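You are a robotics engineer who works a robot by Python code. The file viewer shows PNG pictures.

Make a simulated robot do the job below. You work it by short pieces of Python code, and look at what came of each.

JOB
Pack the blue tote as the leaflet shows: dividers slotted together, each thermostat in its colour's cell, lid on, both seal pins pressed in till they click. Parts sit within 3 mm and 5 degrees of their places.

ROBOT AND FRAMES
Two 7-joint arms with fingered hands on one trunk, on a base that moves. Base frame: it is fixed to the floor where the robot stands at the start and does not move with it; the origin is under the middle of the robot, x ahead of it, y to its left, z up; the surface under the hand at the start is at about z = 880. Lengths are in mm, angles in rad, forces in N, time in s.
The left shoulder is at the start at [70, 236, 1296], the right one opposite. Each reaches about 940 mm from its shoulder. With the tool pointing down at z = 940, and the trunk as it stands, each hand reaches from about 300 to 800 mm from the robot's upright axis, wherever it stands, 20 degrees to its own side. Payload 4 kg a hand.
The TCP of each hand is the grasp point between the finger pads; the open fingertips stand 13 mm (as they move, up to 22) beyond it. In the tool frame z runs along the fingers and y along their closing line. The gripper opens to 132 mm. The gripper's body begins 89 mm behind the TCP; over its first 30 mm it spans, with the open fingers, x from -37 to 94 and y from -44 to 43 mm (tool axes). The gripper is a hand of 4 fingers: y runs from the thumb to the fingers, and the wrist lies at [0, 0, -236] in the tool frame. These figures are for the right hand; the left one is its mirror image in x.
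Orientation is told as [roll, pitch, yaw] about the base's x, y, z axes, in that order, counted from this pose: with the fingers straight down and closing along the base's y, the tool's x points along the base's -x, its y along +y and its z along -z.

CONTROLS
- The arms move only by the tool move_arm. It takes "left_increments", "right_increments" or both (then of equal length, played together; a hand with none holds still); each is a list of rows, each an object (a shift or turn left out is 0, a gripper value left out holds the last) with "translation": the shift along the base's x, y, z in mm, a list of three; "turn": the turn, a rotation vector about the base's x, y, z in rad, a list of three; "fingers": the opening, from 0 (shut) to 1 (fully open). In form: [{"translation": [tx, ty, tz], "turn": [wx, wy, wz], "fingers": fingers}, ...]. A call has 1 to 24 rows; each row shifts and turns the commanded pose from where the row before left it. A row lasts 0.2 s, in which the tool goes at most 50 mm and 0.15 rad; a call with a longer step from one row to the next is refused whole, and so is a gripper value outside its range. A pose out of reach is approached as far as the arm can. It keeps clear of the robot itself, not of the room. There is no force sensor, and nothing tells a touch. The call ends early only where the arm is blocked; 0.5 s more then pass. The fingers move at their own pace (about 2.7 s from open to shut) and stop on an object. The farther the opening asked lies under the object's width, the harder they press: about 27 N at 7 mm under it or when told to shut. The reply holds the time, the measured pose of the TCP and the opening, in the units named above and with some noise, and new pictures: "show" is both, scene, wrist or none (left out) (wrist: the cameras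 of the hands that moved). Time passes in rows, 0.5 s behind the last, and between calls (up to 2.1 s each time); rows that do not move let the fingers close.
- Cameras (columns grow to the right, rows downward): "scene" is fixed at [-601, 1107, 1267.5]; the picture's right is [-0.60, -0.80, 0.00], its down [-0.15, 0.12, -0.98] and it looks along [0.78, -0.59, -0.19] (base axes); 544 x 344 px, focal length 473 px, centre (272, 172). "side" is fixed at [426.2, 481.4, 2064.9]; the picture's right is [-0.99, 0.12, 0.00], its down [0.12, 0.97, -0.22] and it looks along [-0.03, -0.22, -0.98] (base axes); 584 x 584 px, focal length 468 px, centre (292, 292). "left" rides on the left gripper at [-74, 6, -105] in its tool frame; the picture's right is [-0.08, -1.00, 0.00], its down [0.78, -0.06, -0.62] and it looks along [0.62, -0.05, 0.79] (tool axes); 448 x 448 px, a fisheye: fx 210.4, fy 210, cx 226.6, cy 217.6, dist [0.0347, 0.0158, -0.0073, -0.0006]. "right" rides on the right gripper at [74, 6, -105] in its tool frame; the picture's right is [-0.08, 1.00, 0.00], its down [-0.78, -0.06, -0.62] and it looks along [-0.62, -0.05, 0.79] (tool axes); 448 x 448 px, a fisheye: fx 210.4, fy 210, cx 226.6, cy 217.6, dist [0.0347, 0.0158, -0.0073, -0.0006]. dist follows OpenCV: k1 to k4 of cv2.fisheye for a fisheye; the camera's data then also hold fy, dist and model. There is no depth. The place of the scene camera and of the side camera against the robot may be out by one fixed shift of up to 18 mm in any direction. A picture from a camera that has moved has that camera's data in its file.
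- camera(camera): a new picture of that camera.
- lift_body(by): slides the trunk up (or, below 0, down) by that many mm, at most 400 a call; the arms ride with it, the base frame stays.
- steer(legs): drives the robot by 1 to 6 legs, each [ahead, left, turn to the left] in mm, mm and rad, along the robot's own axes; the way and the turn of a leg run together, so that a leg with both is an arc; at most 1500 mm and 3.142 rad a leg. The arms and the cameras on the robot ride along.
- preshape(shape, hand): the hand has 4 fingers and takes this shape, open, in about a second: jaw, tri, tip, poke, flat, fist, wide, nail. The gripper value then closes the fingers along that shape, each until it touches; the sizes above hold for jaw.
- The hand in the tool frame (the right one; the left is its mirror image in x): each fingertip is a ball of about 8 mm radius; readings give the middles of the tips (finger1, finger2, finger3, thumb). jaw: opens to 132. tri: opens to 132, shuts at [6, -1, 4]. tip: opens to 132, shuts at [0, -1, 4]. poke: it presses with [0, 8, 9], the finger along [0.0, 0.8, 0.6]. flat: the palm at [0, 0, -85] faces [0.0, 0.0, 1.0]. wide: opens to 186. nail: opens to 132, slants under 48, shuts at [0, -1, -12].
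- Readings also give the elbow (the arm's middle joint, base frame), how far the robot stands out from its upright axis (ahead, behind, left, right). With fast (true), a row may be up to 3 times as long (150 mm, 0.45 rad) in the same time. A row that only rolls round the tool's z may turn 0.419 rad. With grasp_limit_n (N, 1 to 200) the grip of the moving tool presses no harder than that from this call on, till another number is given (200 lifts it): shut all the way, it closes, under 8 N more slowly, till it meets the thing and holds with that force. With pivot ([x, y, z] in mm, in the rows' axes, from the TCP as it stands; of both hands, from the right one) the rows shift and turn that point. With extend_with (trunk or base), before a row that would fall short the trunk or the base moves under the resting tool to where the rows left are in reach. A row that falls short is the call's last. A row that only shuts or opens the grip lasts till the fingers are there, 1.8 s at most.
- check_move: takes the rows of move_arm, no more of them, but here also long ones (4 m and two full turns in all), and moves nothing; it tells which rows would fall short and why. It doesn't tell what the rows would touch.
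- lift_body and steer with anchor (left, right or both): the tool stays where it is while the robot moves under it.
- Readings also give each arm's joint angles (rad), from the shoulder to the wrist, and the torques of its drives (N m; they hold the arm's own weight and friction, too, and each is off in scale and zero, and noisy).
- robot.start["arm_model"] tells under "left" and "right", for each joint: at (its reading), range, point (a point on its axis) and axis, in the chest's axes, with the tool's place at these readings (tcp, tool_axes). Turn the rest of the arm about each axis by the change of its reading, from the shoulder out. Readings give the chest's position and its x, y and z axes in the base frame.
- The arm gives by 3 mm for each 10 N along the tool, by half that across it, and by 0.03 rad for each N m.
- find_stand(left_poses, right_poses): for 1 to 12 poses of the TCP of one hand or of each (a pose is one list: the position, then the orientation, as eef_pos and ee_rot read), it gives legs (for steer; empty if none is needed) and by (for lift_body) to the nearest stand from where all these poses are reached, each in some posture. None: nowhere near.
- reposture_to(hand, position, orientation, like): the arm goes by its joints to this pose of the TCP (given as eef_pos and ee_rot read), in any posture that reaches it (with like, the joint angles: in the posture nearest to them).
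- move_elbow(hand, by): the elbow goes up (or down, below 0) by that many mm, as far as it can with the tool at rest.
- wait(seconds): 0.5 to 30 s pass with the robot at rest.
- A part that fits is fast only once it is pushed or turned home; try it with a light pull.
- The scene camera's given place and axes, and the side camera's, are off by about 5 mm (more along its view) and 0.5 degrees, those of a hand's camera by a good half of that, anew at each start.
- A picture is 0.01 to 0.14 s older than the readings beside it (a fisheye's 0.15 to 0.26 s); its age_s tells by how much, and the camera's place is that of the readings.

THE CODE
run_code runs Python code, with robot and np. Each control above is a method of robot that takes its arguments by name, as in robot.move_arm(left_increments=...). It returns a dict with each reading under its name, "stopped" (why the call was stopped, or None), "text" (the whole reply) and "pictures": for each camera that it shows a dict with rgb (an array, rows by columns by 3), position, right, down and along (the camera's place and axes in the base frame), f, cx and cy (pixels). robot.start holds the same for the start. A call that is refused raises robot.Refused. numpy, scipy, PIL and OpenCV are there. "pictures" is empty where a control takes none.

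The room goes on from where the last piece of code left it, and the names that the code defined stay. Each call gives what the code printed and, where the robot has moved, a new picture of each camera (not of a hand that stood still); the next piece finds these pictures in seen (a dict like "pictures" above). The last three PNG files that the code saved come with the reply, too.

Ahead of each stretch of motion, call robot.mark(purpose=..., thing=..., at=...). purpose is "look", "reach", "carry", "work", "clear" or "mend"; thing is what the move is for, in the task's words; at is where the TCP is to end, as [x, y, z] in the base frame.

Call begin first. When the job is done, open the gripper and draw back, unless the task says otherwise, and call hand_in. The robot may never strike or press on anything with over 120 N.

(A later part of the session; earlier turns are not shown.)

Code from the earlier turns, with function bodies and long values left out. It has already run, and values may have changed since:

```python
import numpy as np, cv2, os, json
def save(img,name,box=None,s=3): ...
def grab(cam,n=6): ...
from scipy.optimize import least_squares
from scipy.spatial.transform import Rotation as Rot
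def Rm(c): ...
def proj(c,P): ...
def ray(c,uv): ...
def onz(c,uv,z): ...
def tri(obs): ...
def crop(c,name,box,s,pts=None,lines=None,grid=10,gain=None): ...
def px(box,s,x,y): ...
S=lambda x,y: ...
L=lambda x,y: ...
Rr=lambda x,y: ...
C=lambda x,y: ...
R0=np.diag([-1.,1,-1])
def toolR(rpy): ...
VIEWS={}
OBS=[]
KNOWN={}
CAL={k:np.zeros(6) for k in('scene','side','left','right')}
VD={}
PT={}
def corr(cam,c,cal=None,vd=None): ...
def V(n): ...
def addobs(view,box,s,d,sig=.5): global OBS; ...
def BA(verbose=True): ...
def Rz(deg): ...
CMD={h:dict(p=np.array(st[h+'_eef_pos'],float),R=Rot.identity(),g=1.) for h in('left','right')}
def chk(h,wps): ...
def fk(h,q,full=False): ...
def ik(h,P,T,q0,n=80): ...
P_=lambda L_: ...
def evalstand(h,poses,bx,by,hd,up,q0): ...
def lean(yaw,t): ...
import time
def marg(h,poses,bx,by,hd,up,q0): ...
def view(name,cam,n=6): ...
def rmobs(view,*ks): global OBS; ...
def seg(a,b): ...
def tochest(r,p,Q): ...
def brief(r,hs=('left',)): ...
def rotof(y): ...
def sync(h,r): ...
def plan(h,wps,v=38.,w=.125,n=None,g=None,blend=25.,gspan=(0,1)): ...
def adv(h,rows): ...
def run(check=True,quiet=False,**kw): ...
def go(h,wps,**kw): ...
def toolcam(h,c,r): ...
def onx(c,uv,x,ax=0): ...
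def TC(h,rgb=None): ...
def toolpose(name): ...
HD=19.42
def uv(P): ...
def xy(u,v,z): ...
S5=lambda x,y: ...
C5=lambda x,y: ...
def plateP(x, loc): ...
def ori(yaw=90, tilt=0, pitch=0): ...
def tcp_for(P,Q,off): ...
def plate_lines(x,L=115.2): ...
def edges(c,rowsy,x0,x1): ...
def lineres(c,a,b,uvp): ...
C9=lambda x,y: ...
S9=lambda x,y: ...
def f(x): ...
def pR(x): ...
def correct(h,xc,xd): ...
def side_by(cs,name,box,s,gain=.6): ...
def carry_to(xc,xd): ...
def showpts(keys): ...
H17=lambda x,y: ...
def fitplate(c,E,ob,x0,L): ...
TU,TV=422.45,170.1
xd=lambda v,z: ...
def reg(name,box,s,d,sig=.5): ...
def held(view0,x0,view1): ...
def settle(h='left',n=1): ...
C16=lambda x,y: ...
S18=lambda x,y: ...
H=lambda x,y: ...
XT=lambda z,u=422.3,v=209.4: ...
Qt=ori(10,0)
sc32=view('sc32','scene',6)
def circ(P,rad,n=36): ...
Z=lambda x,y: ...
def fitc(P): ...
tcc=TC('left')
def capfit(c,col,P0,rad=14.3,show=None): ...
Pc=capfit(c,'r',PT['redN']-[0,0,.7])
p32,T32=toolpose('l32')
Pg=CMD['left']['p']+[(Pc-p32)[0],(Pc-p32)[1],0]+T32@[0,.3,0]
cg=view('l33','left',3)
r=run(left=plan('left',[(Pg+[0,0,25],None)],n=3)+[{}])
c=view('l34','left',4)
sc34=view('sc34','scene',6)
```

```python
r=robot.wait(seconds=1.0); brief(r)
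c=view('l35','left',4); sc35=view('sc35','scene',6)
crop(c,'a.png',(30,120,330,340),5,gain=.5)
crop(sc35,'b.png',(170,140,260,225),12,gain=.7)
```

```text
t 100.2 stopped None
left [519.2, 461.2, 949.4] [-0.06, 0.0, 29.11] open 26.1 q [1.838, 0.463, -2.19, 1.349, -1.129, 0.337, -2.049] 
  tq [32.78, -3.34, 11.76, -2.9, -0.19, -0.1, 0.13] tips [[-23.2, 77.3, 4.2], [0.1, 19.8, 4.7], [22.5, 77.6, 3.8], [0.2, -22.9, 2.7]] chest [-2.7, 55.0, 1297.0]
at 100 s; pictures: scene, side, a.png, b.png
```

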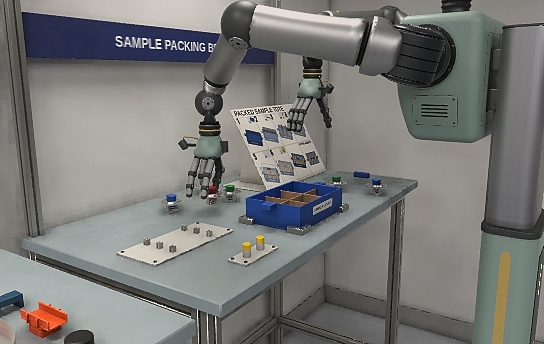

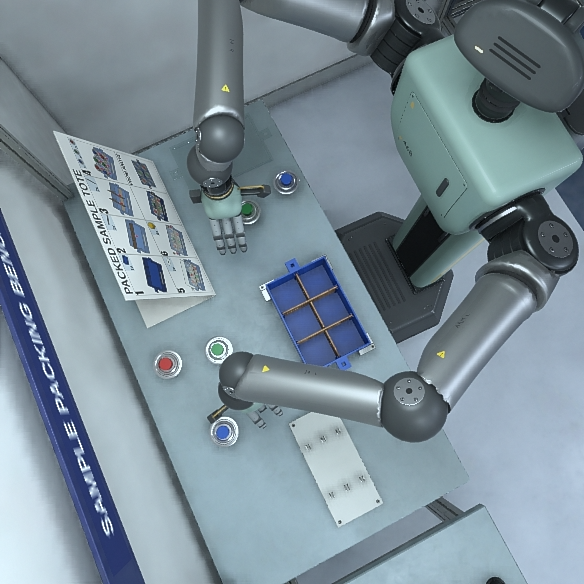

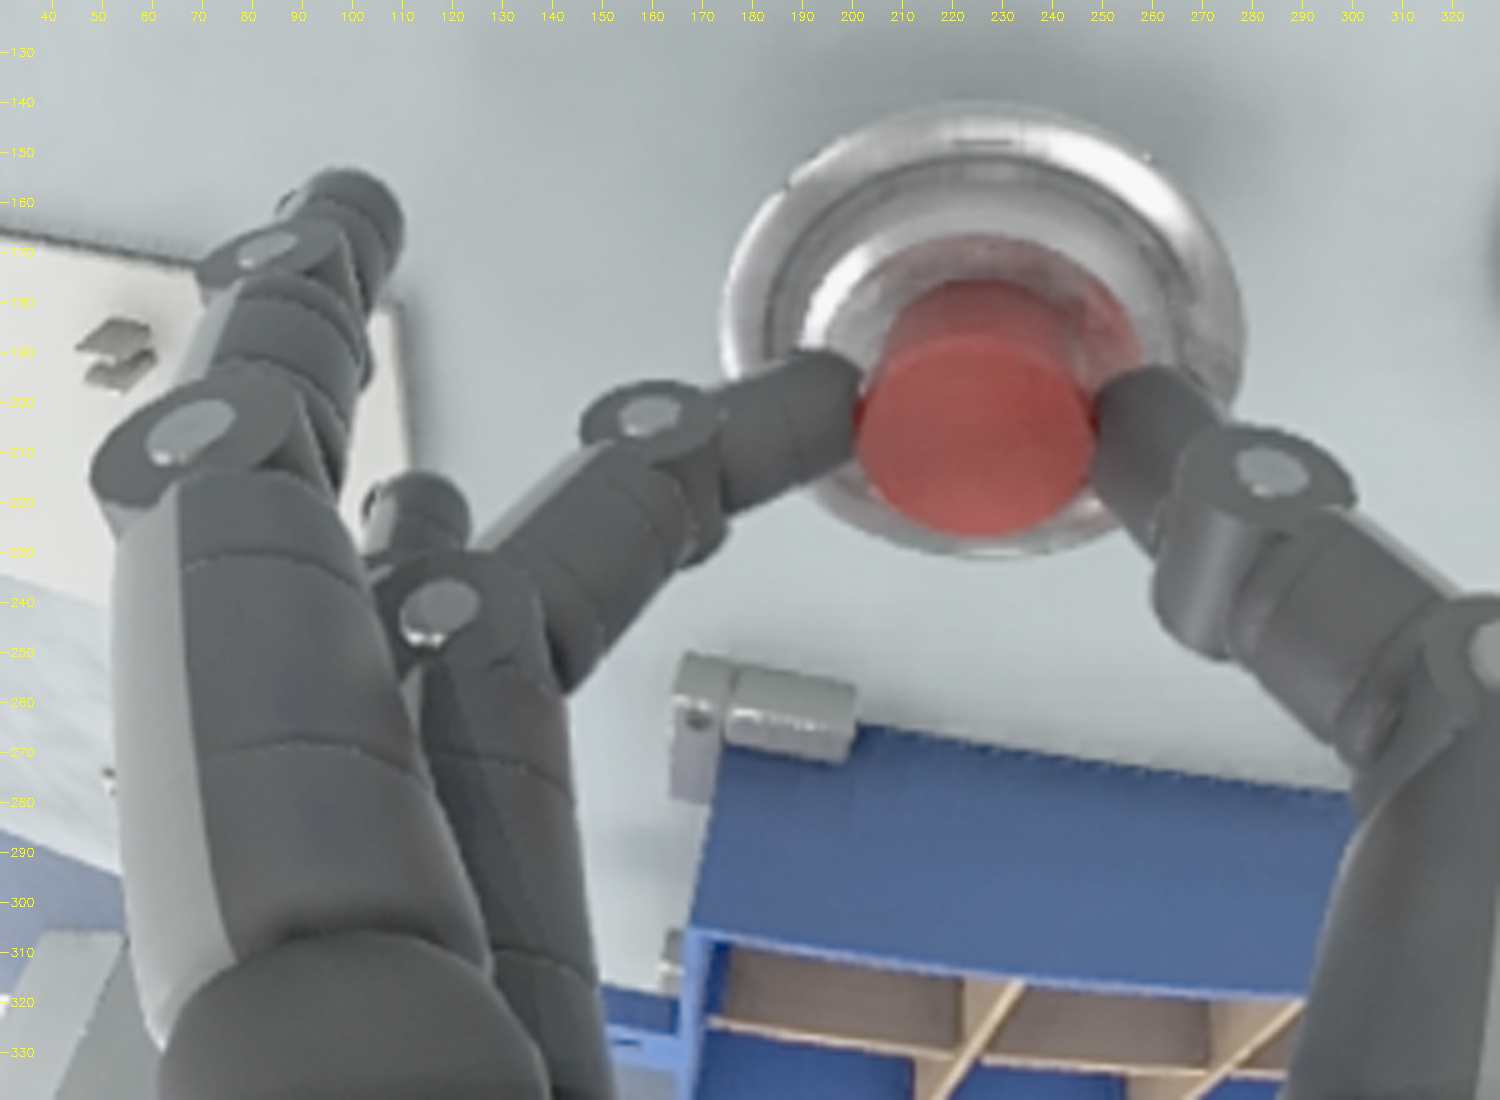

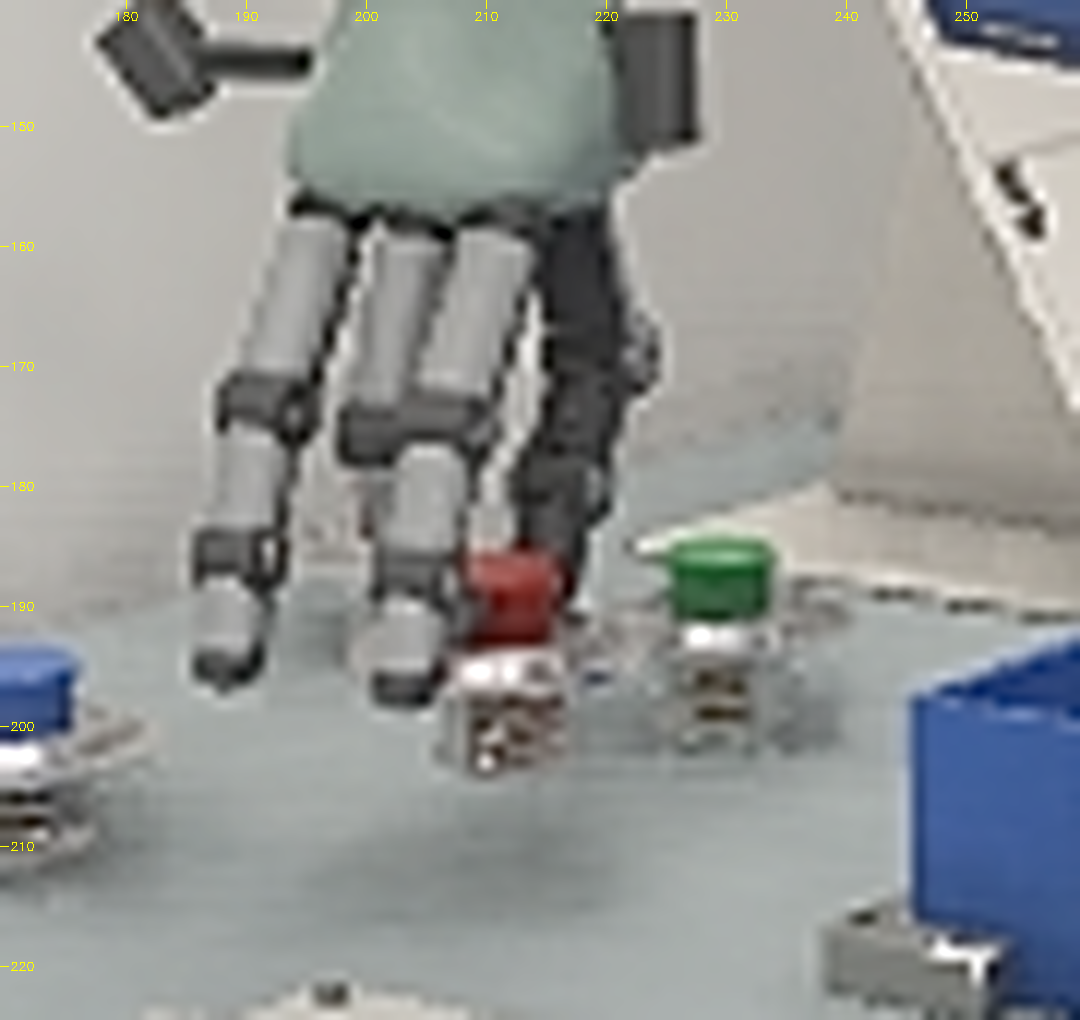

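```python
tcc=TC('left'); Y=lambda x,y:px((30,120),5,x,y)
for nm,q,x in(('dip',(651,415),-9),('pip',(440,605),-10),('thIP',(1271,470),-11),('thMP',(1500,650),-12),('sdip',(268,248),-32),('spip',(190,428),-33)): print(nm,onx(tcc,Y(*q),x))
print('radii dip',onx(tcc,Y(581,420),-9),onx(tcc,Y(718,415),-9),'thIP',onx(tcc,Y(1182,465),-11),onx(tcc,Y(1356,490),-11))
Y2=lambda x,y:np.array([x,y],float)
c32=V('l32'); crop(c32,'a.png',(20,150,380,300),4,gain=.5)
```

```text
dip [ -9.   35.1 -12.3]
pip [-10.   46.2 -43.6]
thIP [-11.  -29.7 -17.7]
thMP [-12.  -45.7 -43.5]
sdip [-32.   70.8 -20.2]
spip [-33.   57.9 -51. ]
radii dip [ -9.   42.5 -14. ] [ -9.   27.9 -11.6] thIP [-11.  -20.2 -17.9] [-11.  -38.5 -20.1]
at 100 s; pictures: a.png
```

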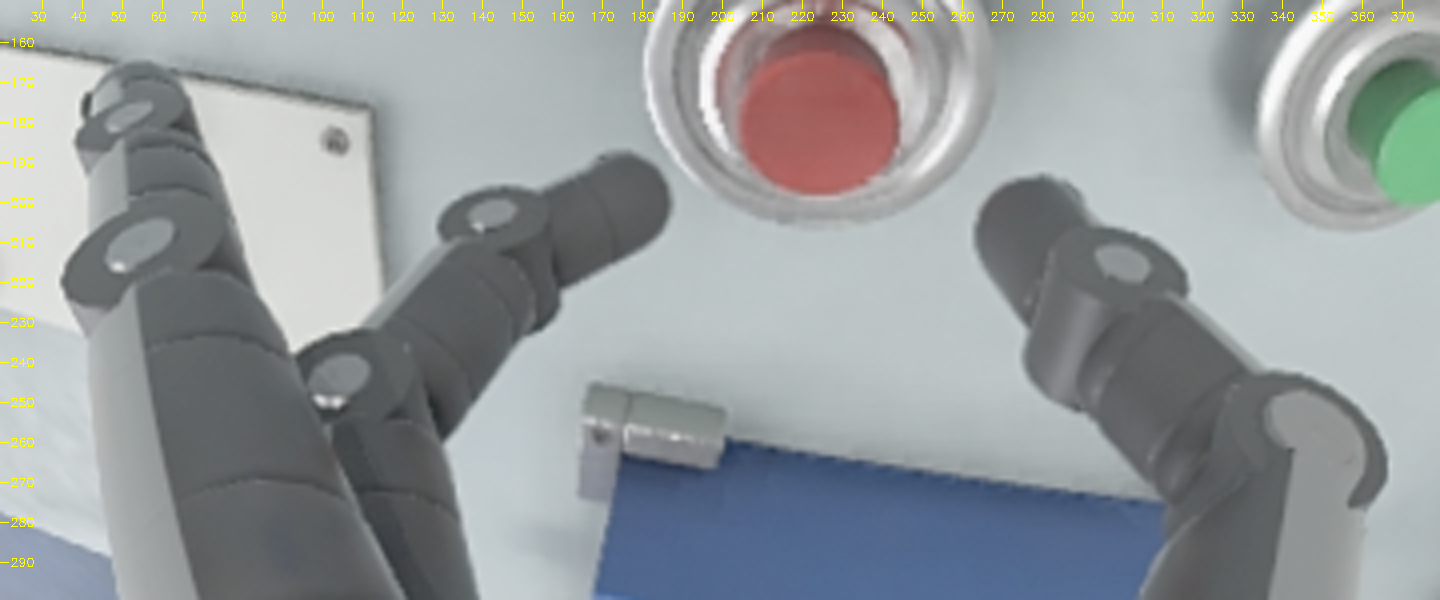

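```python
Y3=lambda x,y:px((20,150),4,x,y)
sB=[onx(tcc,Y3(130,115),-32),onx(tcc,Y3(141,245),-33)]; print(sB,onx(tcc,Y3(492,214),-9),onx(tcc,Y3(1123,262),-11))
def chain(pts,rs,n=7):
    o=[]
    for i in range(len(pts)-1):
        for s in np.linspace(0,1,n): o.append(np.r_[np.array(pts[i])*(1-s)+np.array(pts[i+1])*s,rs[i]*(1-s)+rs[i+1]*s])
    return o
def handballs(sweep=True):
    o=[]
    for d in(0,3.7):
        o+=chain([(0,20+d,4.8),(0,35+.75*d,-12.5),(0,46+.4*d,-43.6)],[7.5,8,9.5]); o+=chain([(0,-23-d,2.7),(0,-29.7-d,-17.7),(0,-45.7-.6*d,-43.5)],[9.5,9.7,12])
    for s in(np.linspace(0,1,5) if sweep is True else [float(sweep)]):
        for x in(-23,23):
            a=np.array([(x,77.4,4),(x,70.8,-20.2),(x,57.9,-51)]); b=np.array([(x,102,-11),(x,*sB[0][1:]),(x,*sB[1][1:])]); o+=chain(a*(1-s)+b*s,[8,8.3,9.5])
    return np.array(o)
BOX=[(0,s*119.3,81,1.5,947) for s in(-1,1)]+[(s*79.5,0,1.5,120.8,947) for s in(-1,1)]+[(0,s*135,14,14.5,947) for s in(-1,1)]+[(0,0,1.5,117,935)]+[(0,s*39.3,78,1.5,935) for s in(-1,1)]
BOX+=[(s*75,t*39.3,3,5.3,935.5) for s in(-1,1) for t in(-1,1)]+[(0,s*114.8,5.3,3,935.5) for s in(-1,1)]
CELL=dict(FL=(39,78.5),FM=(39,0),FR=(39,-78.5),NL=(-39,78.5),NM=(-39,0),NR=(-39,-78.5))
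def clearance(cell,Q,occ,zt=927.5,sweep=True,HB=None):
    hb=handballs(sweep) if HB is None else HB; T=(Rz(-HD)*Q).as_matrix()@R0
    P=(hb[:,:3]-[0,0,4])@T.T+[*CELL[cell],zt-4]; best=1e9
    for cu,cv,hu,hv,top in BOX:
        d=np.stack([np.abs(P[:,0]-cu)-hu,np.abs(P[:,1]-cv)-hv,P[:,2]-top],1); dd=np.linalg.norm(np.maximum(d,0),axis=1)+np.minimum(d.max(1),0)
        best=min(best,(dd-hb[:,3]).min())
    for o in occ:
        rr=np.hypot(P[:,0]-CELL[o][0],P[:,1]-CELL[o][1])
        for rad,top in((14.7,930),(35,912.5)):
            d=np.stack([rr-rad,P[:,2]-top],1); dd=np.linalg.norm(np.maximum(d,0),axis=1)+np.minimum(d.max(1),0); best=min(best,(dd-hb[:,3]).min())
    return best
HB=handballs()
for cell in CELL:
    for occ in([],[k for k in CELL if k!=cell]):
        cl_={y:clearance(cell,ori(y),occ,HB=HB) for y in range(-180,180,3)}
        print(cell,'full' if occ else 'empty',[(y,round(float(v),1)) for y,v in cl_.items() if v>-1 and v>=cl_.get(y-3,-9) and v>=cl_.get(y+3,-9)])
```

```text
[array([-32. ,  84.2, -29.4]), array([-33. ,  61.4, -54.7])] [ -9.   44.4 -13.7] [-11.  -38.9 -18. ]
FL empty [(-45, 2.1)]
FL full [(-45, 2.1)]
FM empty [(-150, -0.9), (-30, -0.9), (30, -0.9), (150, -0.9)]
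FM full []
FR empty [(-135, 2.1)]
FR full [(-135, 2.1)]
NL empty [(45, 2.1)]
NL full [(45, 2.1)]
NM empty [(-150, -0.9), (-30, -0.9), (30, -0.9), (150, -0.9)]
NM full []
NR empty [(135, 2.1)]
NR full [(135, 2.1)]
at 100 s; pictures: none, as the robot has not moved
```

```python
def oriT(yaw,roll=0,pitch=0): return Rz(HD+yaw)*Rot.from_euler('x',roll,degrees=True)*Rot.from_euler('y',pitch,degrees=True)
print([(y,round(float(clearance('FM',ori(y),['NR'],HB=HB)),1)) for y in range(-180,180,6)])
best=[]
for y in list(range(20,44,2))+list(range(-70,-40,3)):
    for ro in(-6,-3,0,3,6):
        for pi_ in(-6,-3,0,3,6): best.append((round(float(clearance('FM',oriT(y,ro,pi_),['NR'],HB=HB)),1),y,ro,pi_))
print(sorted(best)[::-1][:25])
print([(y,round(float(clearance('NR',ori(y),[],HB=HB)),1)) for y in range(111,160,4)])
def cellP(k,z): return xy(TU+CELL[k][0],TV+CELL[k][1],z)
p=uv(CMD['left']['p'])
print(robot.check_move(left_increments=plan('left',[(xy(p[0],p[1],1003),None),(cellP('NR',1003),ori(135)),(cellP('NR',927),ori(135))],v=35,w=.14))['text'])
```

```text
[(-180, -4.7), (-174, -4.6), (-168, -9.4), (-162, -6.4), (-156, -2.1), (-150, -0.9), (-144, -8.7), (-138, -9.3), (-132, -9.6), (-126, -6.4), (-120, -3.7), (-114, -5.2), (-108, -6.7), (-102, -7.8), (-96, -8.4), (-90, -8.6), (-84, -8.4), (-78, -7.8), (-72, -6.7), (-66, -5.2), (-60, -3.7), (-54, -6.4), (-48, -9.6), (-42, -9.3), (-36, -8.7), (-30, -0.9), (-24, -2.1), (-18, -6.4), (-12, -9.4), (-6, -4.6), (0, -4.7), (6, -4.6), (12, -9.1), (18, -3.8), (24, -2.1), (30, -0.9), (36, -8.2), (42, -9.3), (48, -9.0), (54, -7.9), (60, -1.7), (66, -3.3), (72, -4.6), (78, -9.3), (84, -5.9), (90, -6.0), (96, -5.9), (102, -9.3), (108, -4.6), (114, -3.3), (120, -4.4), (126, -7.9), (132, -9.0), (138, -9.3), (144, -8.2), (150, -4.5), (156,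 -2.2), (162, -3.8), (168, -9.1), (174, -4.6)]
[(0.8, 32, 6, 6), (0.7, 30, 3, 0), (0.5, 34, 6, 0), (0.5, 32, 3, -3), (0.5, 30, 3, 3), (0.4, 34, 6, 3), (0.4, 32, 6, 3), (0.3, 32, 3, -6), (0.3, 30, 3, -3), (0.2, 30, 6, 6), (0.2, 28, 3, 0), (0.1, 34, 6, 6), (0.1, 32, 3, 0), (0.1, 30, 3, 6), (-0.0, 34, 6, -3), (-0.0, 28, 3, 3), (-0.1, 32, 6, 0), (-0.1, 32, 3, 3), (-0.2, 32, 3, 6), (-0.2, 30, 6, 3), (-0.2, 30, 3, -6), (-0.2, 28, 3, -3), (-0.3, 28, 3, 6), (-0.3, 26, 3, 0), (-0.4, 30, 0, -6)]
[(111, -6.0), (115, -5.0), (119, -3.9), (123, -2.8), (127, -1.4), (131, 0.2), (135, 2.1), (139, 0.5), (143, -1.1), (147, -2.5), (151, -3.7), (155, -4.7), (159, -5.7)]
every row is in reach
left fingertips at the last pose, as now bent (base frame): [[276.0, 153.0, 923.0], [322.0, 196.0, 922.0], [318.0, 133.0, 923.0], [340.0, 234.0, 924.0]]
at 100 s; pictures: scene, side
```

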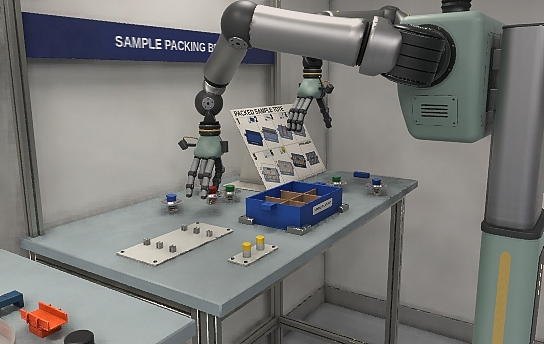

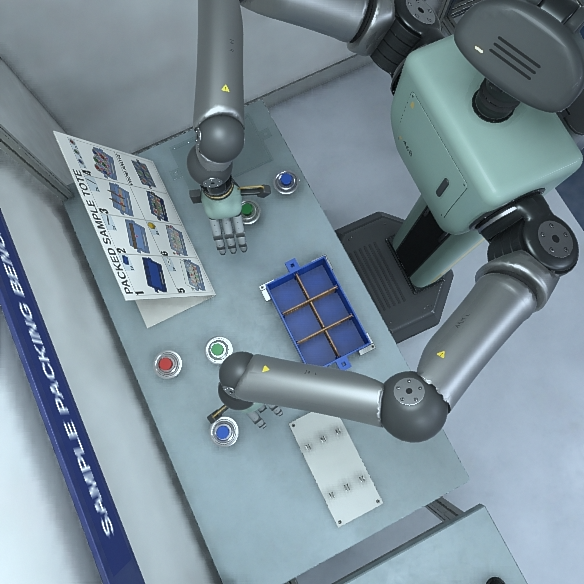

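```python
robot.mark(purpose='carry',thing='red thermostat',at=cellP('NR',927.5).tolist())
r=run(left=plan('left',[(xy(p[0],p[1],1003),None),(cellP('NR',1003),ori(135)),(cellP('NR',985),ori(135))],v=36,w=.135,blend=16)+[{},{}])
c=view('l36','left',6); sc36=view('sc36','scene',6); sd36=view('sd36','side',4)
crop(c,'a.png',(50,0,448,330),4,gain=.6,pts=[PT[k] for k in PT if k not in KNOWN])
crop(sc36,'b.png',(280,140,370,225),12,gain=.7)
```

```text
left cmd [331.2 213.9 985. ] err [-0.1 -0.4 -0.6] mrad [ 0.9  1.8 -4.1] open 26.0 stopped None
t 105.2 stopped None
left [331.1, 213.5, 984.4] [0.0, -0.11, 154.18] open 26.0 q [1.918, 0.316, -1.923, 2.222, -1.185, 0.119, 1.119] 
  tq [24.29, -2.22, 12.62, -1.85, -0.16, 0.0, 0.16] tips [[-23.2, 77.3, 4.2], [0.1, 19.8, 4.7], [22.5, 77.6, 3.8], [0.1, -20.9, 3.5]] chest [-3.2, 54.6, 1296.0]
at 105 s; pictures: scene, left, side, a.png, b.png
```

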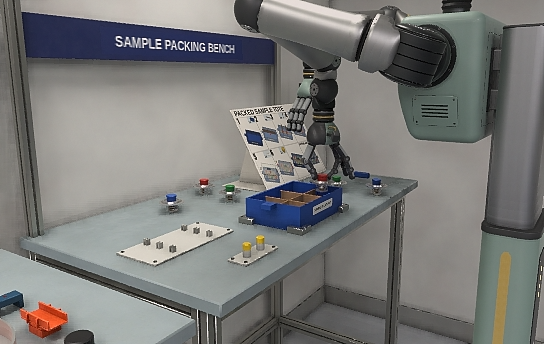

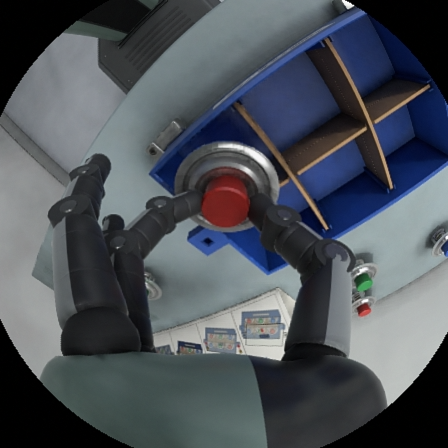

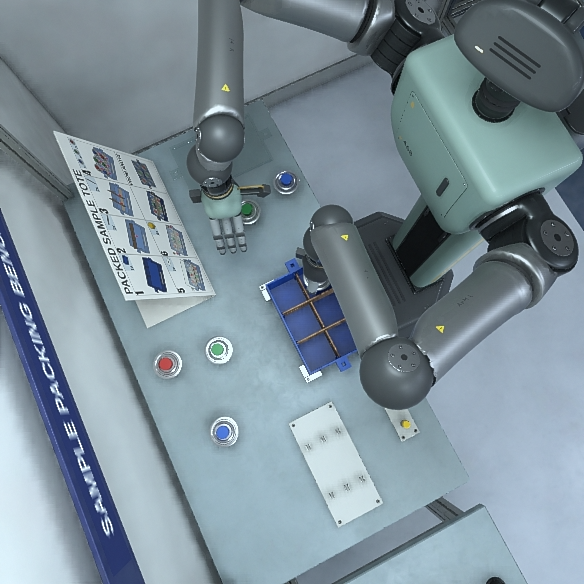

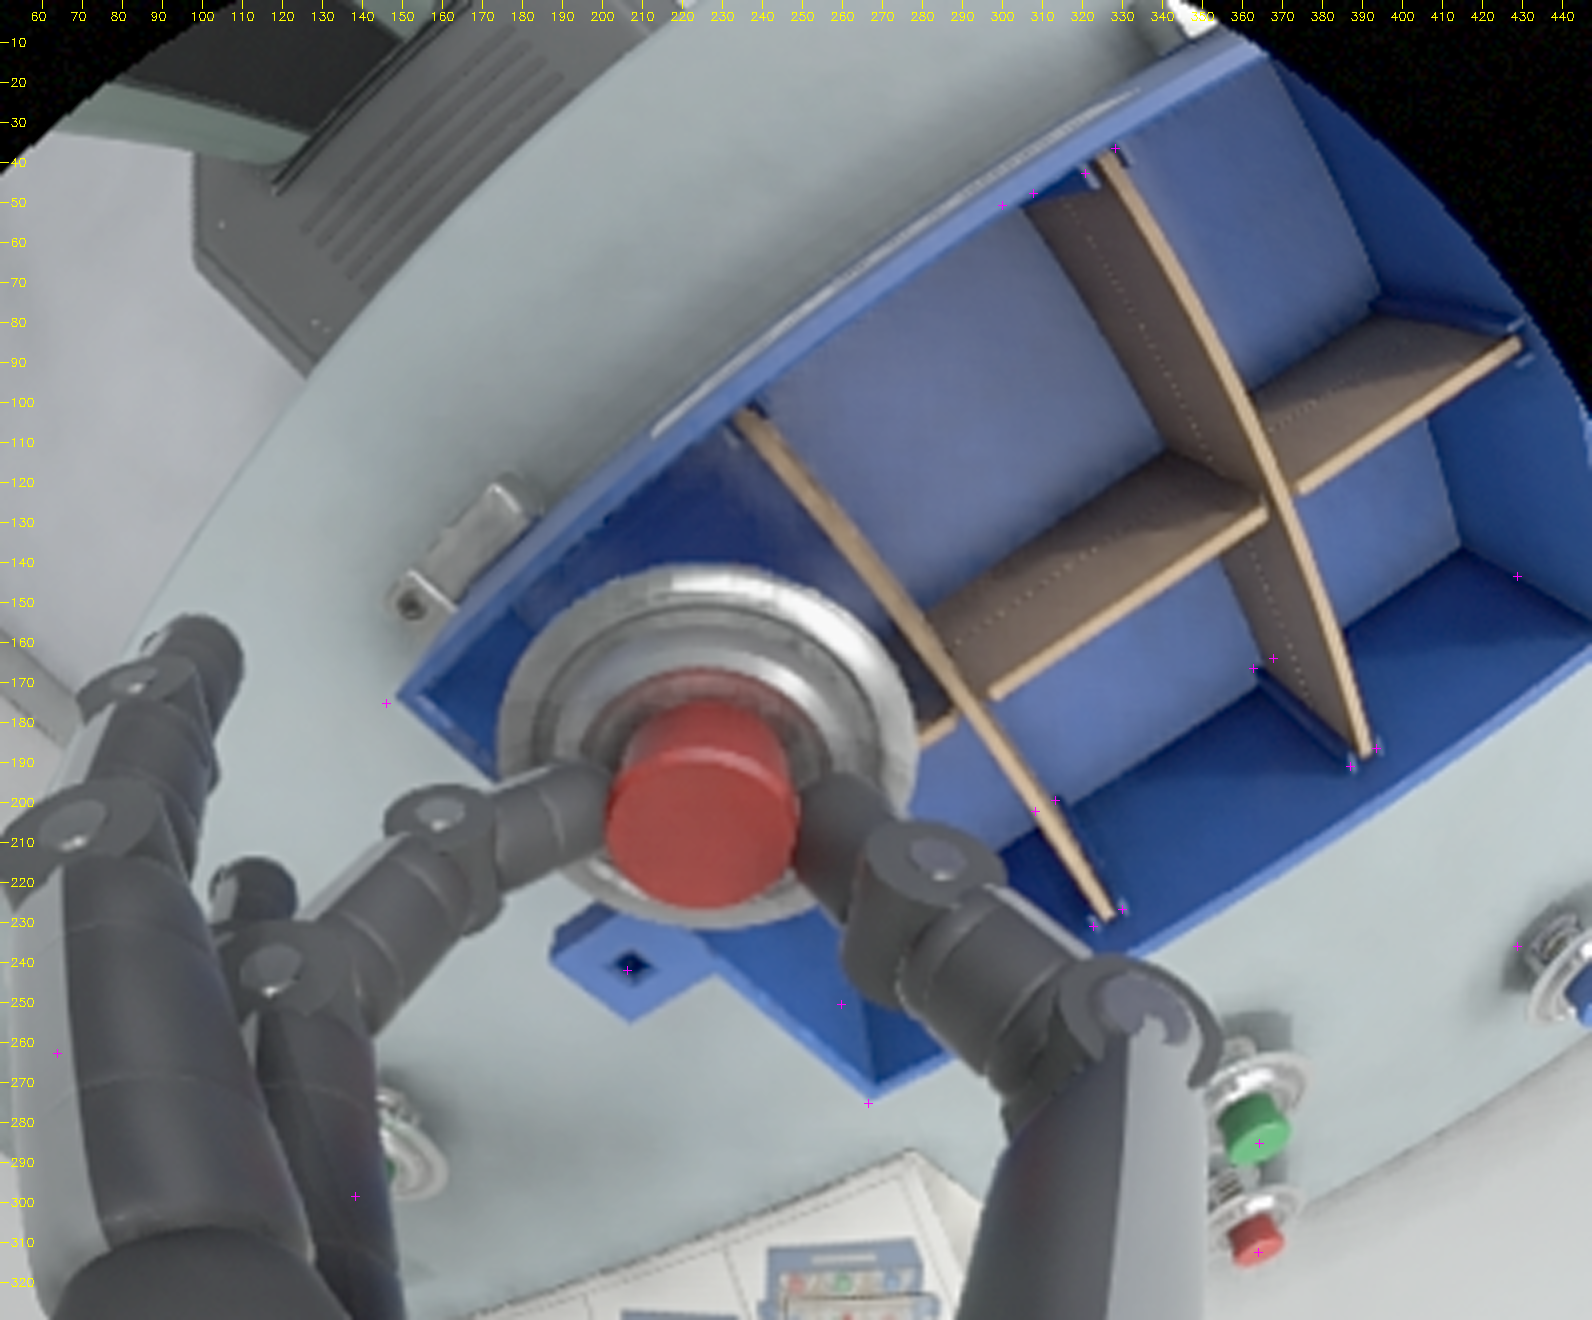

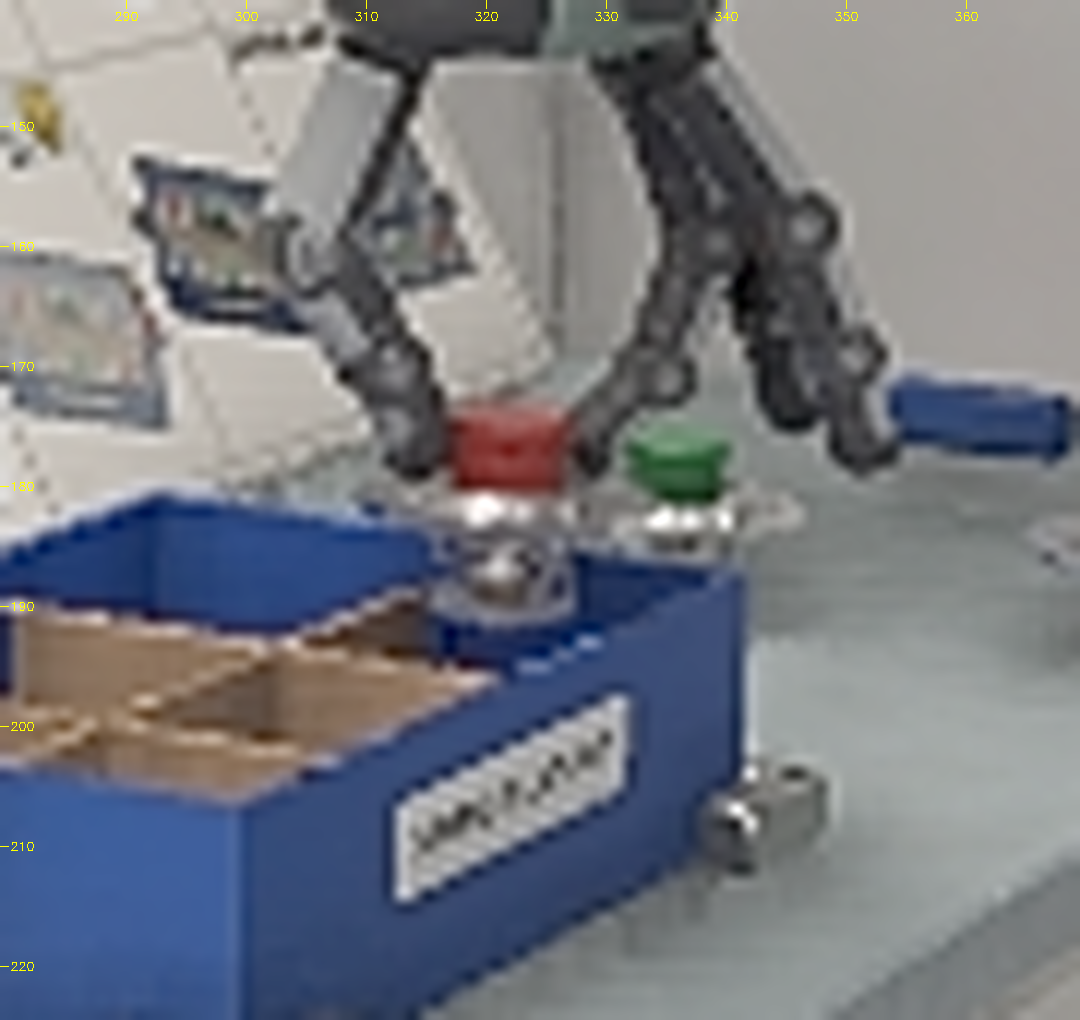

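```python
addobs('l36',(50,0),4,dict(toteNR=(396,695),toteFR=(871,1100),holeR=(632,967),gFRa=(1122,908),gFRb=(1094,922),gFLa=(1377,746),gFLb=(1352,763),gNLb=(1090,178),greenL=(1257,1143),redF=(1259,1249),xR=(972,700),xL=(1281,497)))
addobs('l27',(40,0),4,dict(xR=(1204,566))); addobs('l28',(40,0),4,dict(xR=(1249,593)))
addobs('l31',(0,0),3,dict(xL=(623,737),xR=(797,795),rkFR=(365,89),rkNR=(289,362),clFL=(493,397),toteNL=(381,810),toteNR=(840,931),greenL=(1203,229)),.6)
for k in list(VIEWS):
    if VIEWS[k][0] in('left','right') and not any(o[0]==k for o in OBS): globals().setdefault('OLDV',{})[k]=VIEWS.pop(k)
t0=time.time(); BA(False); print(time.time()-t0,CAL['left'],VD['l36'])
showpts(('tote','hole','x','gF','red','green','blue','pin'))
c=V('l36'); H=lambda x,y:px((50,0),4,x,y); p36,T36=toolpose('l36'); print('hand',uv(p36),uv(r['left_eef_pos']),uv(CMD['left']['p']))
Pc=capfit(c,'r',p36+[0,0,1.5],14.7)
for z in(16,17,18): print(z,fitc([uv(onz(c,H(*q),p36[2]-z)) for q in((498,745),(920,745),(708,565),(705,928),(560,625),(855,620),(590,890))]))
print('cell',TU-39,TV-78.5)
```

```text
9.256484270095825 [ 1.2  0.1  3.6  1.1 -0.3 -4.9] [-0.  -0.7  0.8 -0.9 -0.4  0.5]
toteFL[503.9 290.6 946.8]; toteFR[503.5  49.6 947.4]; toteNR[341.8  49.1 947.1]; toteNL[341.9 290.2 947.5]; holeL[422.6 304.9 947.2]; holeR[422.9  35.1 946.9]; blueL[744.3 317.8 927.1]; redN[643.5 262.4 927.2]; greenL[675.8 137.4 927.2]; greenR[ 458.5 -156.7  926.8]; blueR[ 331.2 -185.2  927.1]; pinA[353.  444.1 914.7]; pinB[353.3 493.9 915. ]; redF[801.2 113.7 927.1]; gFLa[496.9 213.4 935.3]; gFLb[496.9 205.  935.3]; gFRa[496.8 134.6 935.5]; gFRb[497.  126.2 935.4]; xR[422.6 130.6 934.3]; xL[421.8 209.7 934.9]
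hand [383.4  91.3 985.2] [383.2  91.3 984.4] [383.4  91.6 985. ]
cap [383.7  90.8 986.7] n 21 rms 0.46 free fit [384.9  89.9  13.5]
16 [384.1  92.5  34.4]
17 [384.6  92.1  34.7]
18 [385.1  91.7  35. ]
cell 383.45 91.6
at 105 s; pictures: none, as the robot has not moved
```

```python
TU,TV=422.7,170.0
p=uv(CMD['left']['p'])+[-.6,-.1,0]
r=run(left=plan('left',[(xy(p[0],p[1],975),None),(xy(p[0],p[1],927.3),None)],n=7,blend=3)+[{},{}])
c=view('l37','left',4); sc37=view('sc37','scene',6)
crop(c,'a.png',(60,60,400,320),4,gain=.6,lines=circ(cellP('NR',911),35))
crop(sc37,'b.png',(280,140,370,225),12,gain=.7)
```

```text
left cmd [330.6 213.6 927.3] err [ 0.2 -0.7  1.8] mrad [-0.9  0.4 -4.1] open 26.6 stopped None
t 107.1 stopped None
left [330.8, 212.9, 929.1] [0.06, 0.0, 154.18] open 26.6 q [1.798, 0.283, -2.002, 2.166, -1.147, -0.019, 1.08] 
  tq [22.77, -1.81, 10.2, -0.92, -0.01, 0.11, 0.07] tips [[-23.2, 77.3, 4.2], [-0.4, 18.7, 4.4], [22.5, 77.6, 3.8], [-0.3, -22.5, 2.8]] chest [-3.5, 54.5, 1296.1]
at 107 s; pictures: scene, left, side, a.png, b.png
```

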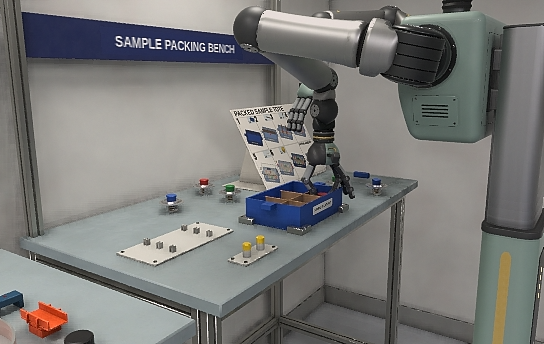

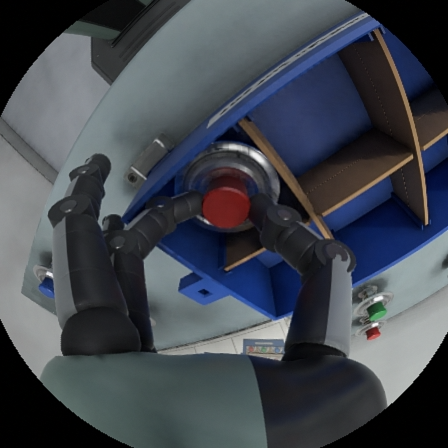

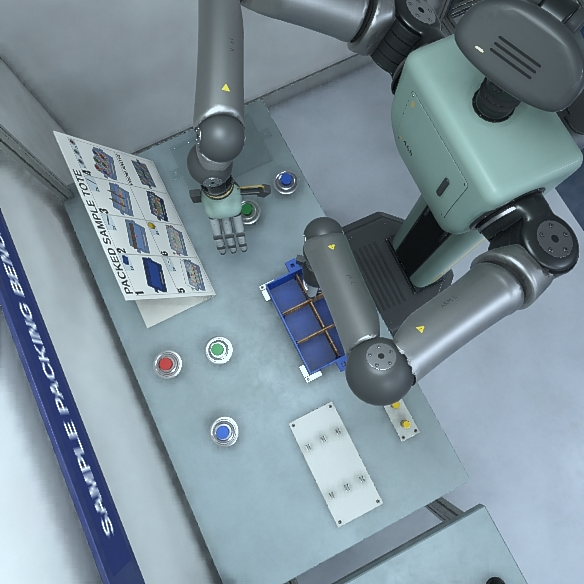

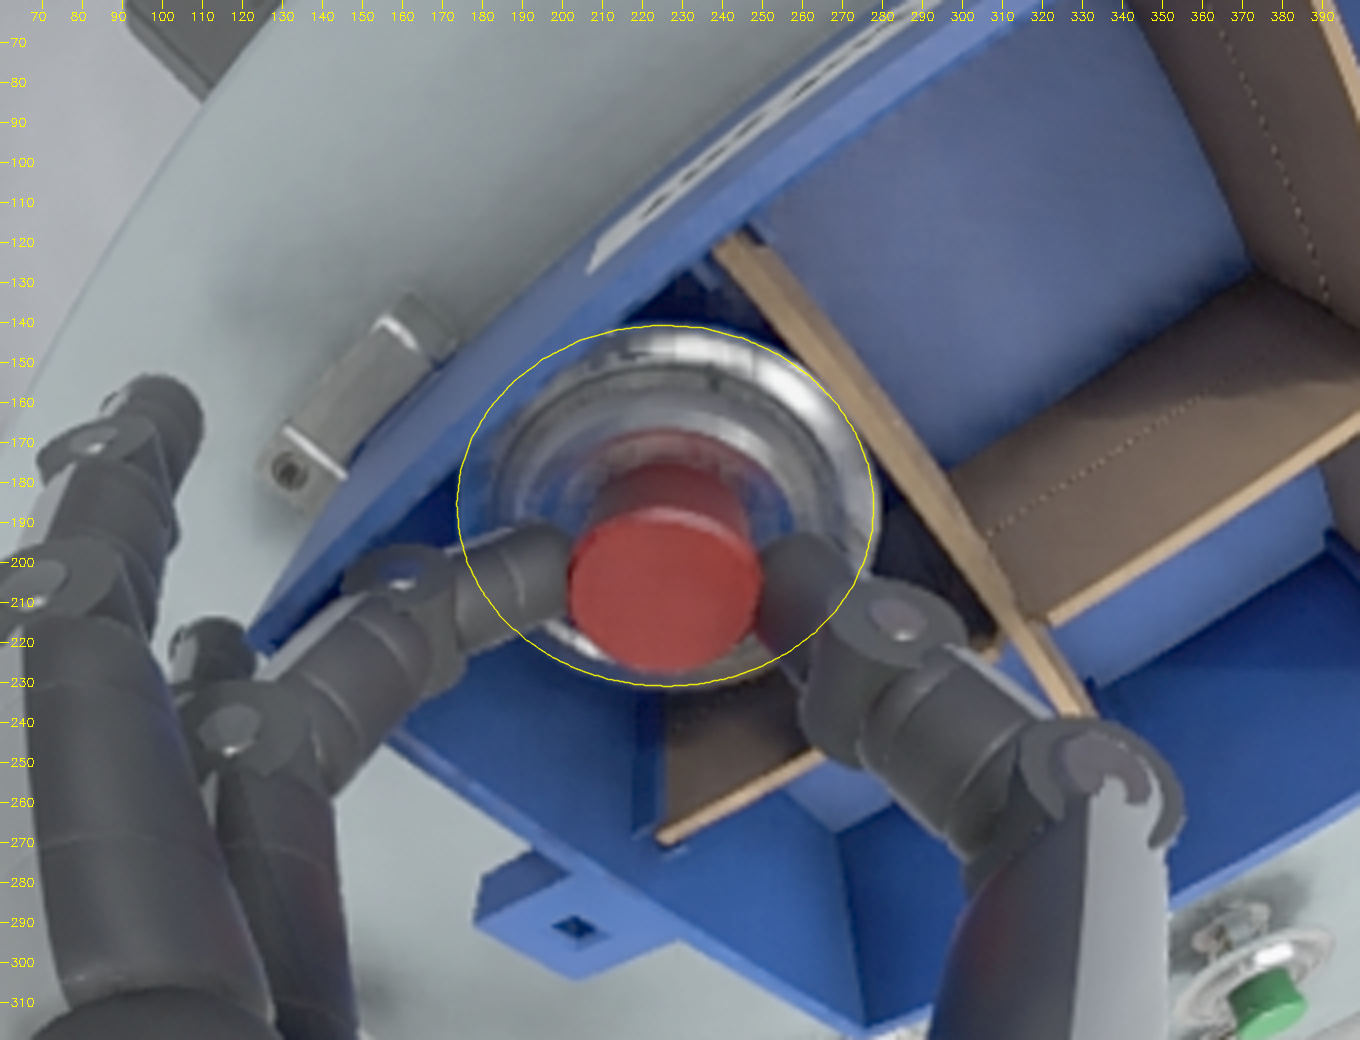

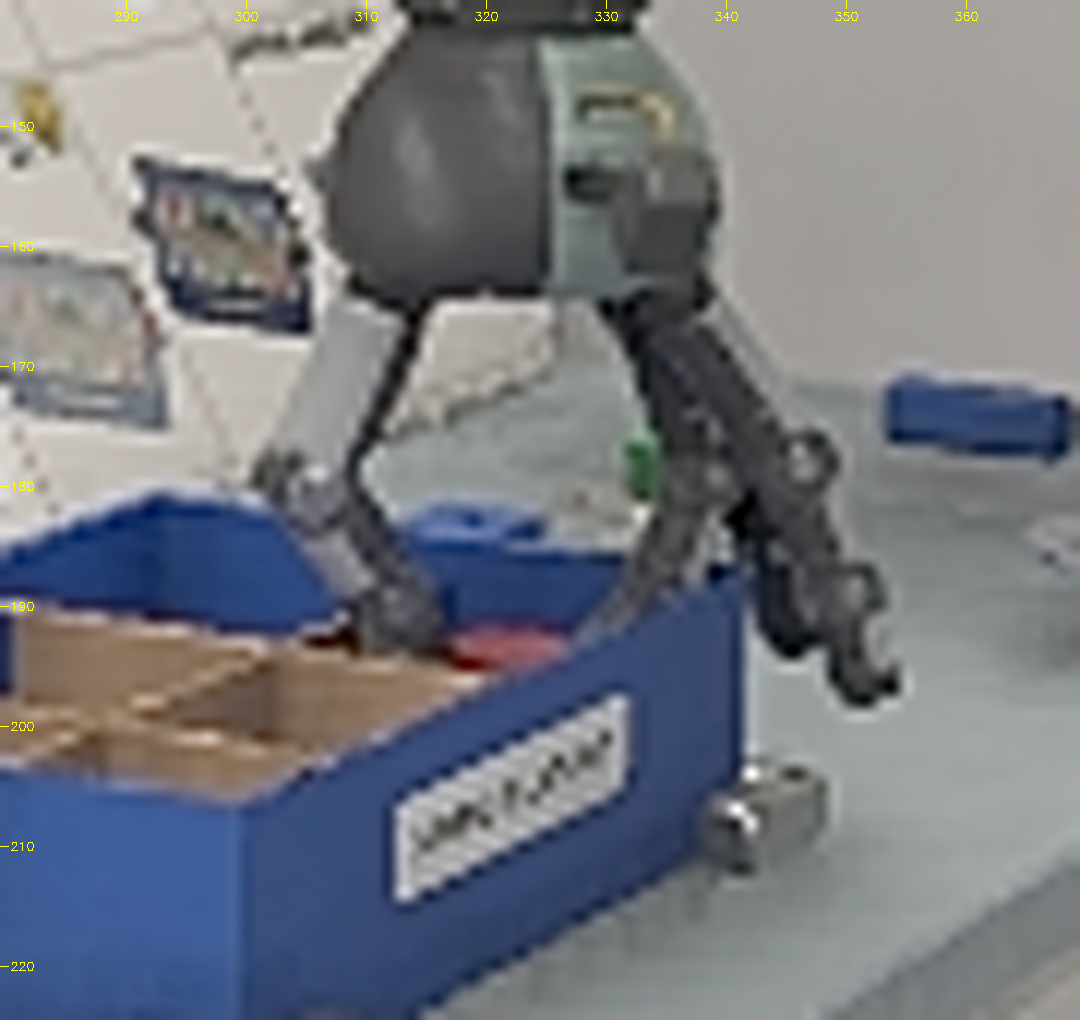

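```python
robot.mark(purpose='clear',thing='red thermostat',at=cellP('NR',985).tolist())
r=run(left=[dict(translation=[0,0,1.0]),dict(fingers=35/132)])
p=uv(CMD['left']['p'])
r=run(left=plan('left',[(xy(p[0],p[1],972),None)],n=4)+[{}])
c=view('l38','left',4)
crop(c,'a.png',(60,40,400,320),4,gain=.6,lines=circ(cellP('NR',911),35)+circ(cellP('NR',930),14.7))
Pc=capfit(c,'r',cellP('NR',929.5),14.7)
```

```text
left cmd [330.6 213.6 928.3] err [-1.1 -0.7  0.7] mrad [ 0.9  1.8 -4.1] open 34.0 stopped None
t 108.4 stopped None
left [329.5, 212.9, 929.0] [0.0, -0.11, 154.18] open 34.0 q [1.798, 0.281, -2.002, 2.166, -1.148, -0.019, 1.082] 
  tq [24.19, -1.71, 12.11, -0.74, 0.06, 0.1, 0.13] tips [[-23.2, 77.3, 4.2], [-0.3, 22.0, 3.7], [22.5, 77.6, 3.8], [-0.3, -25.7, 3.2]] chest [-3.0, 54.7, 1296.0]
left cmd [330.6 213.6 972. ] err [ 0.7 -0.7  0.3] mrad [ 0.9  1.8 -4.1] open 35.4 stopped None
t 109.9 stopped None
left [331.3, 212.9, 972.3] [0.0, -0.11, 154.18] open 35.4 q [1.89, 0.305, -1.939, 2.211, -1.178, 0.087, 1.114] 
  tq [23.19, -2.15, 11.65, -1.68, -0.16, 0.03, 0.11] tips [[-22.4, 102.1, -11.6], [0.0, 25.8, 5.1], [23.5, 100.1, -10.4], [0.0, -27.2, 3.1]] chest [-3.2, 54.5, 1295.9]
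cap [384.4  90.7 929.5] n 21 rms 0.13 free fit [384.5  90.6  14.7]
at 110 s; pictures: scene, left, side, a.png
```

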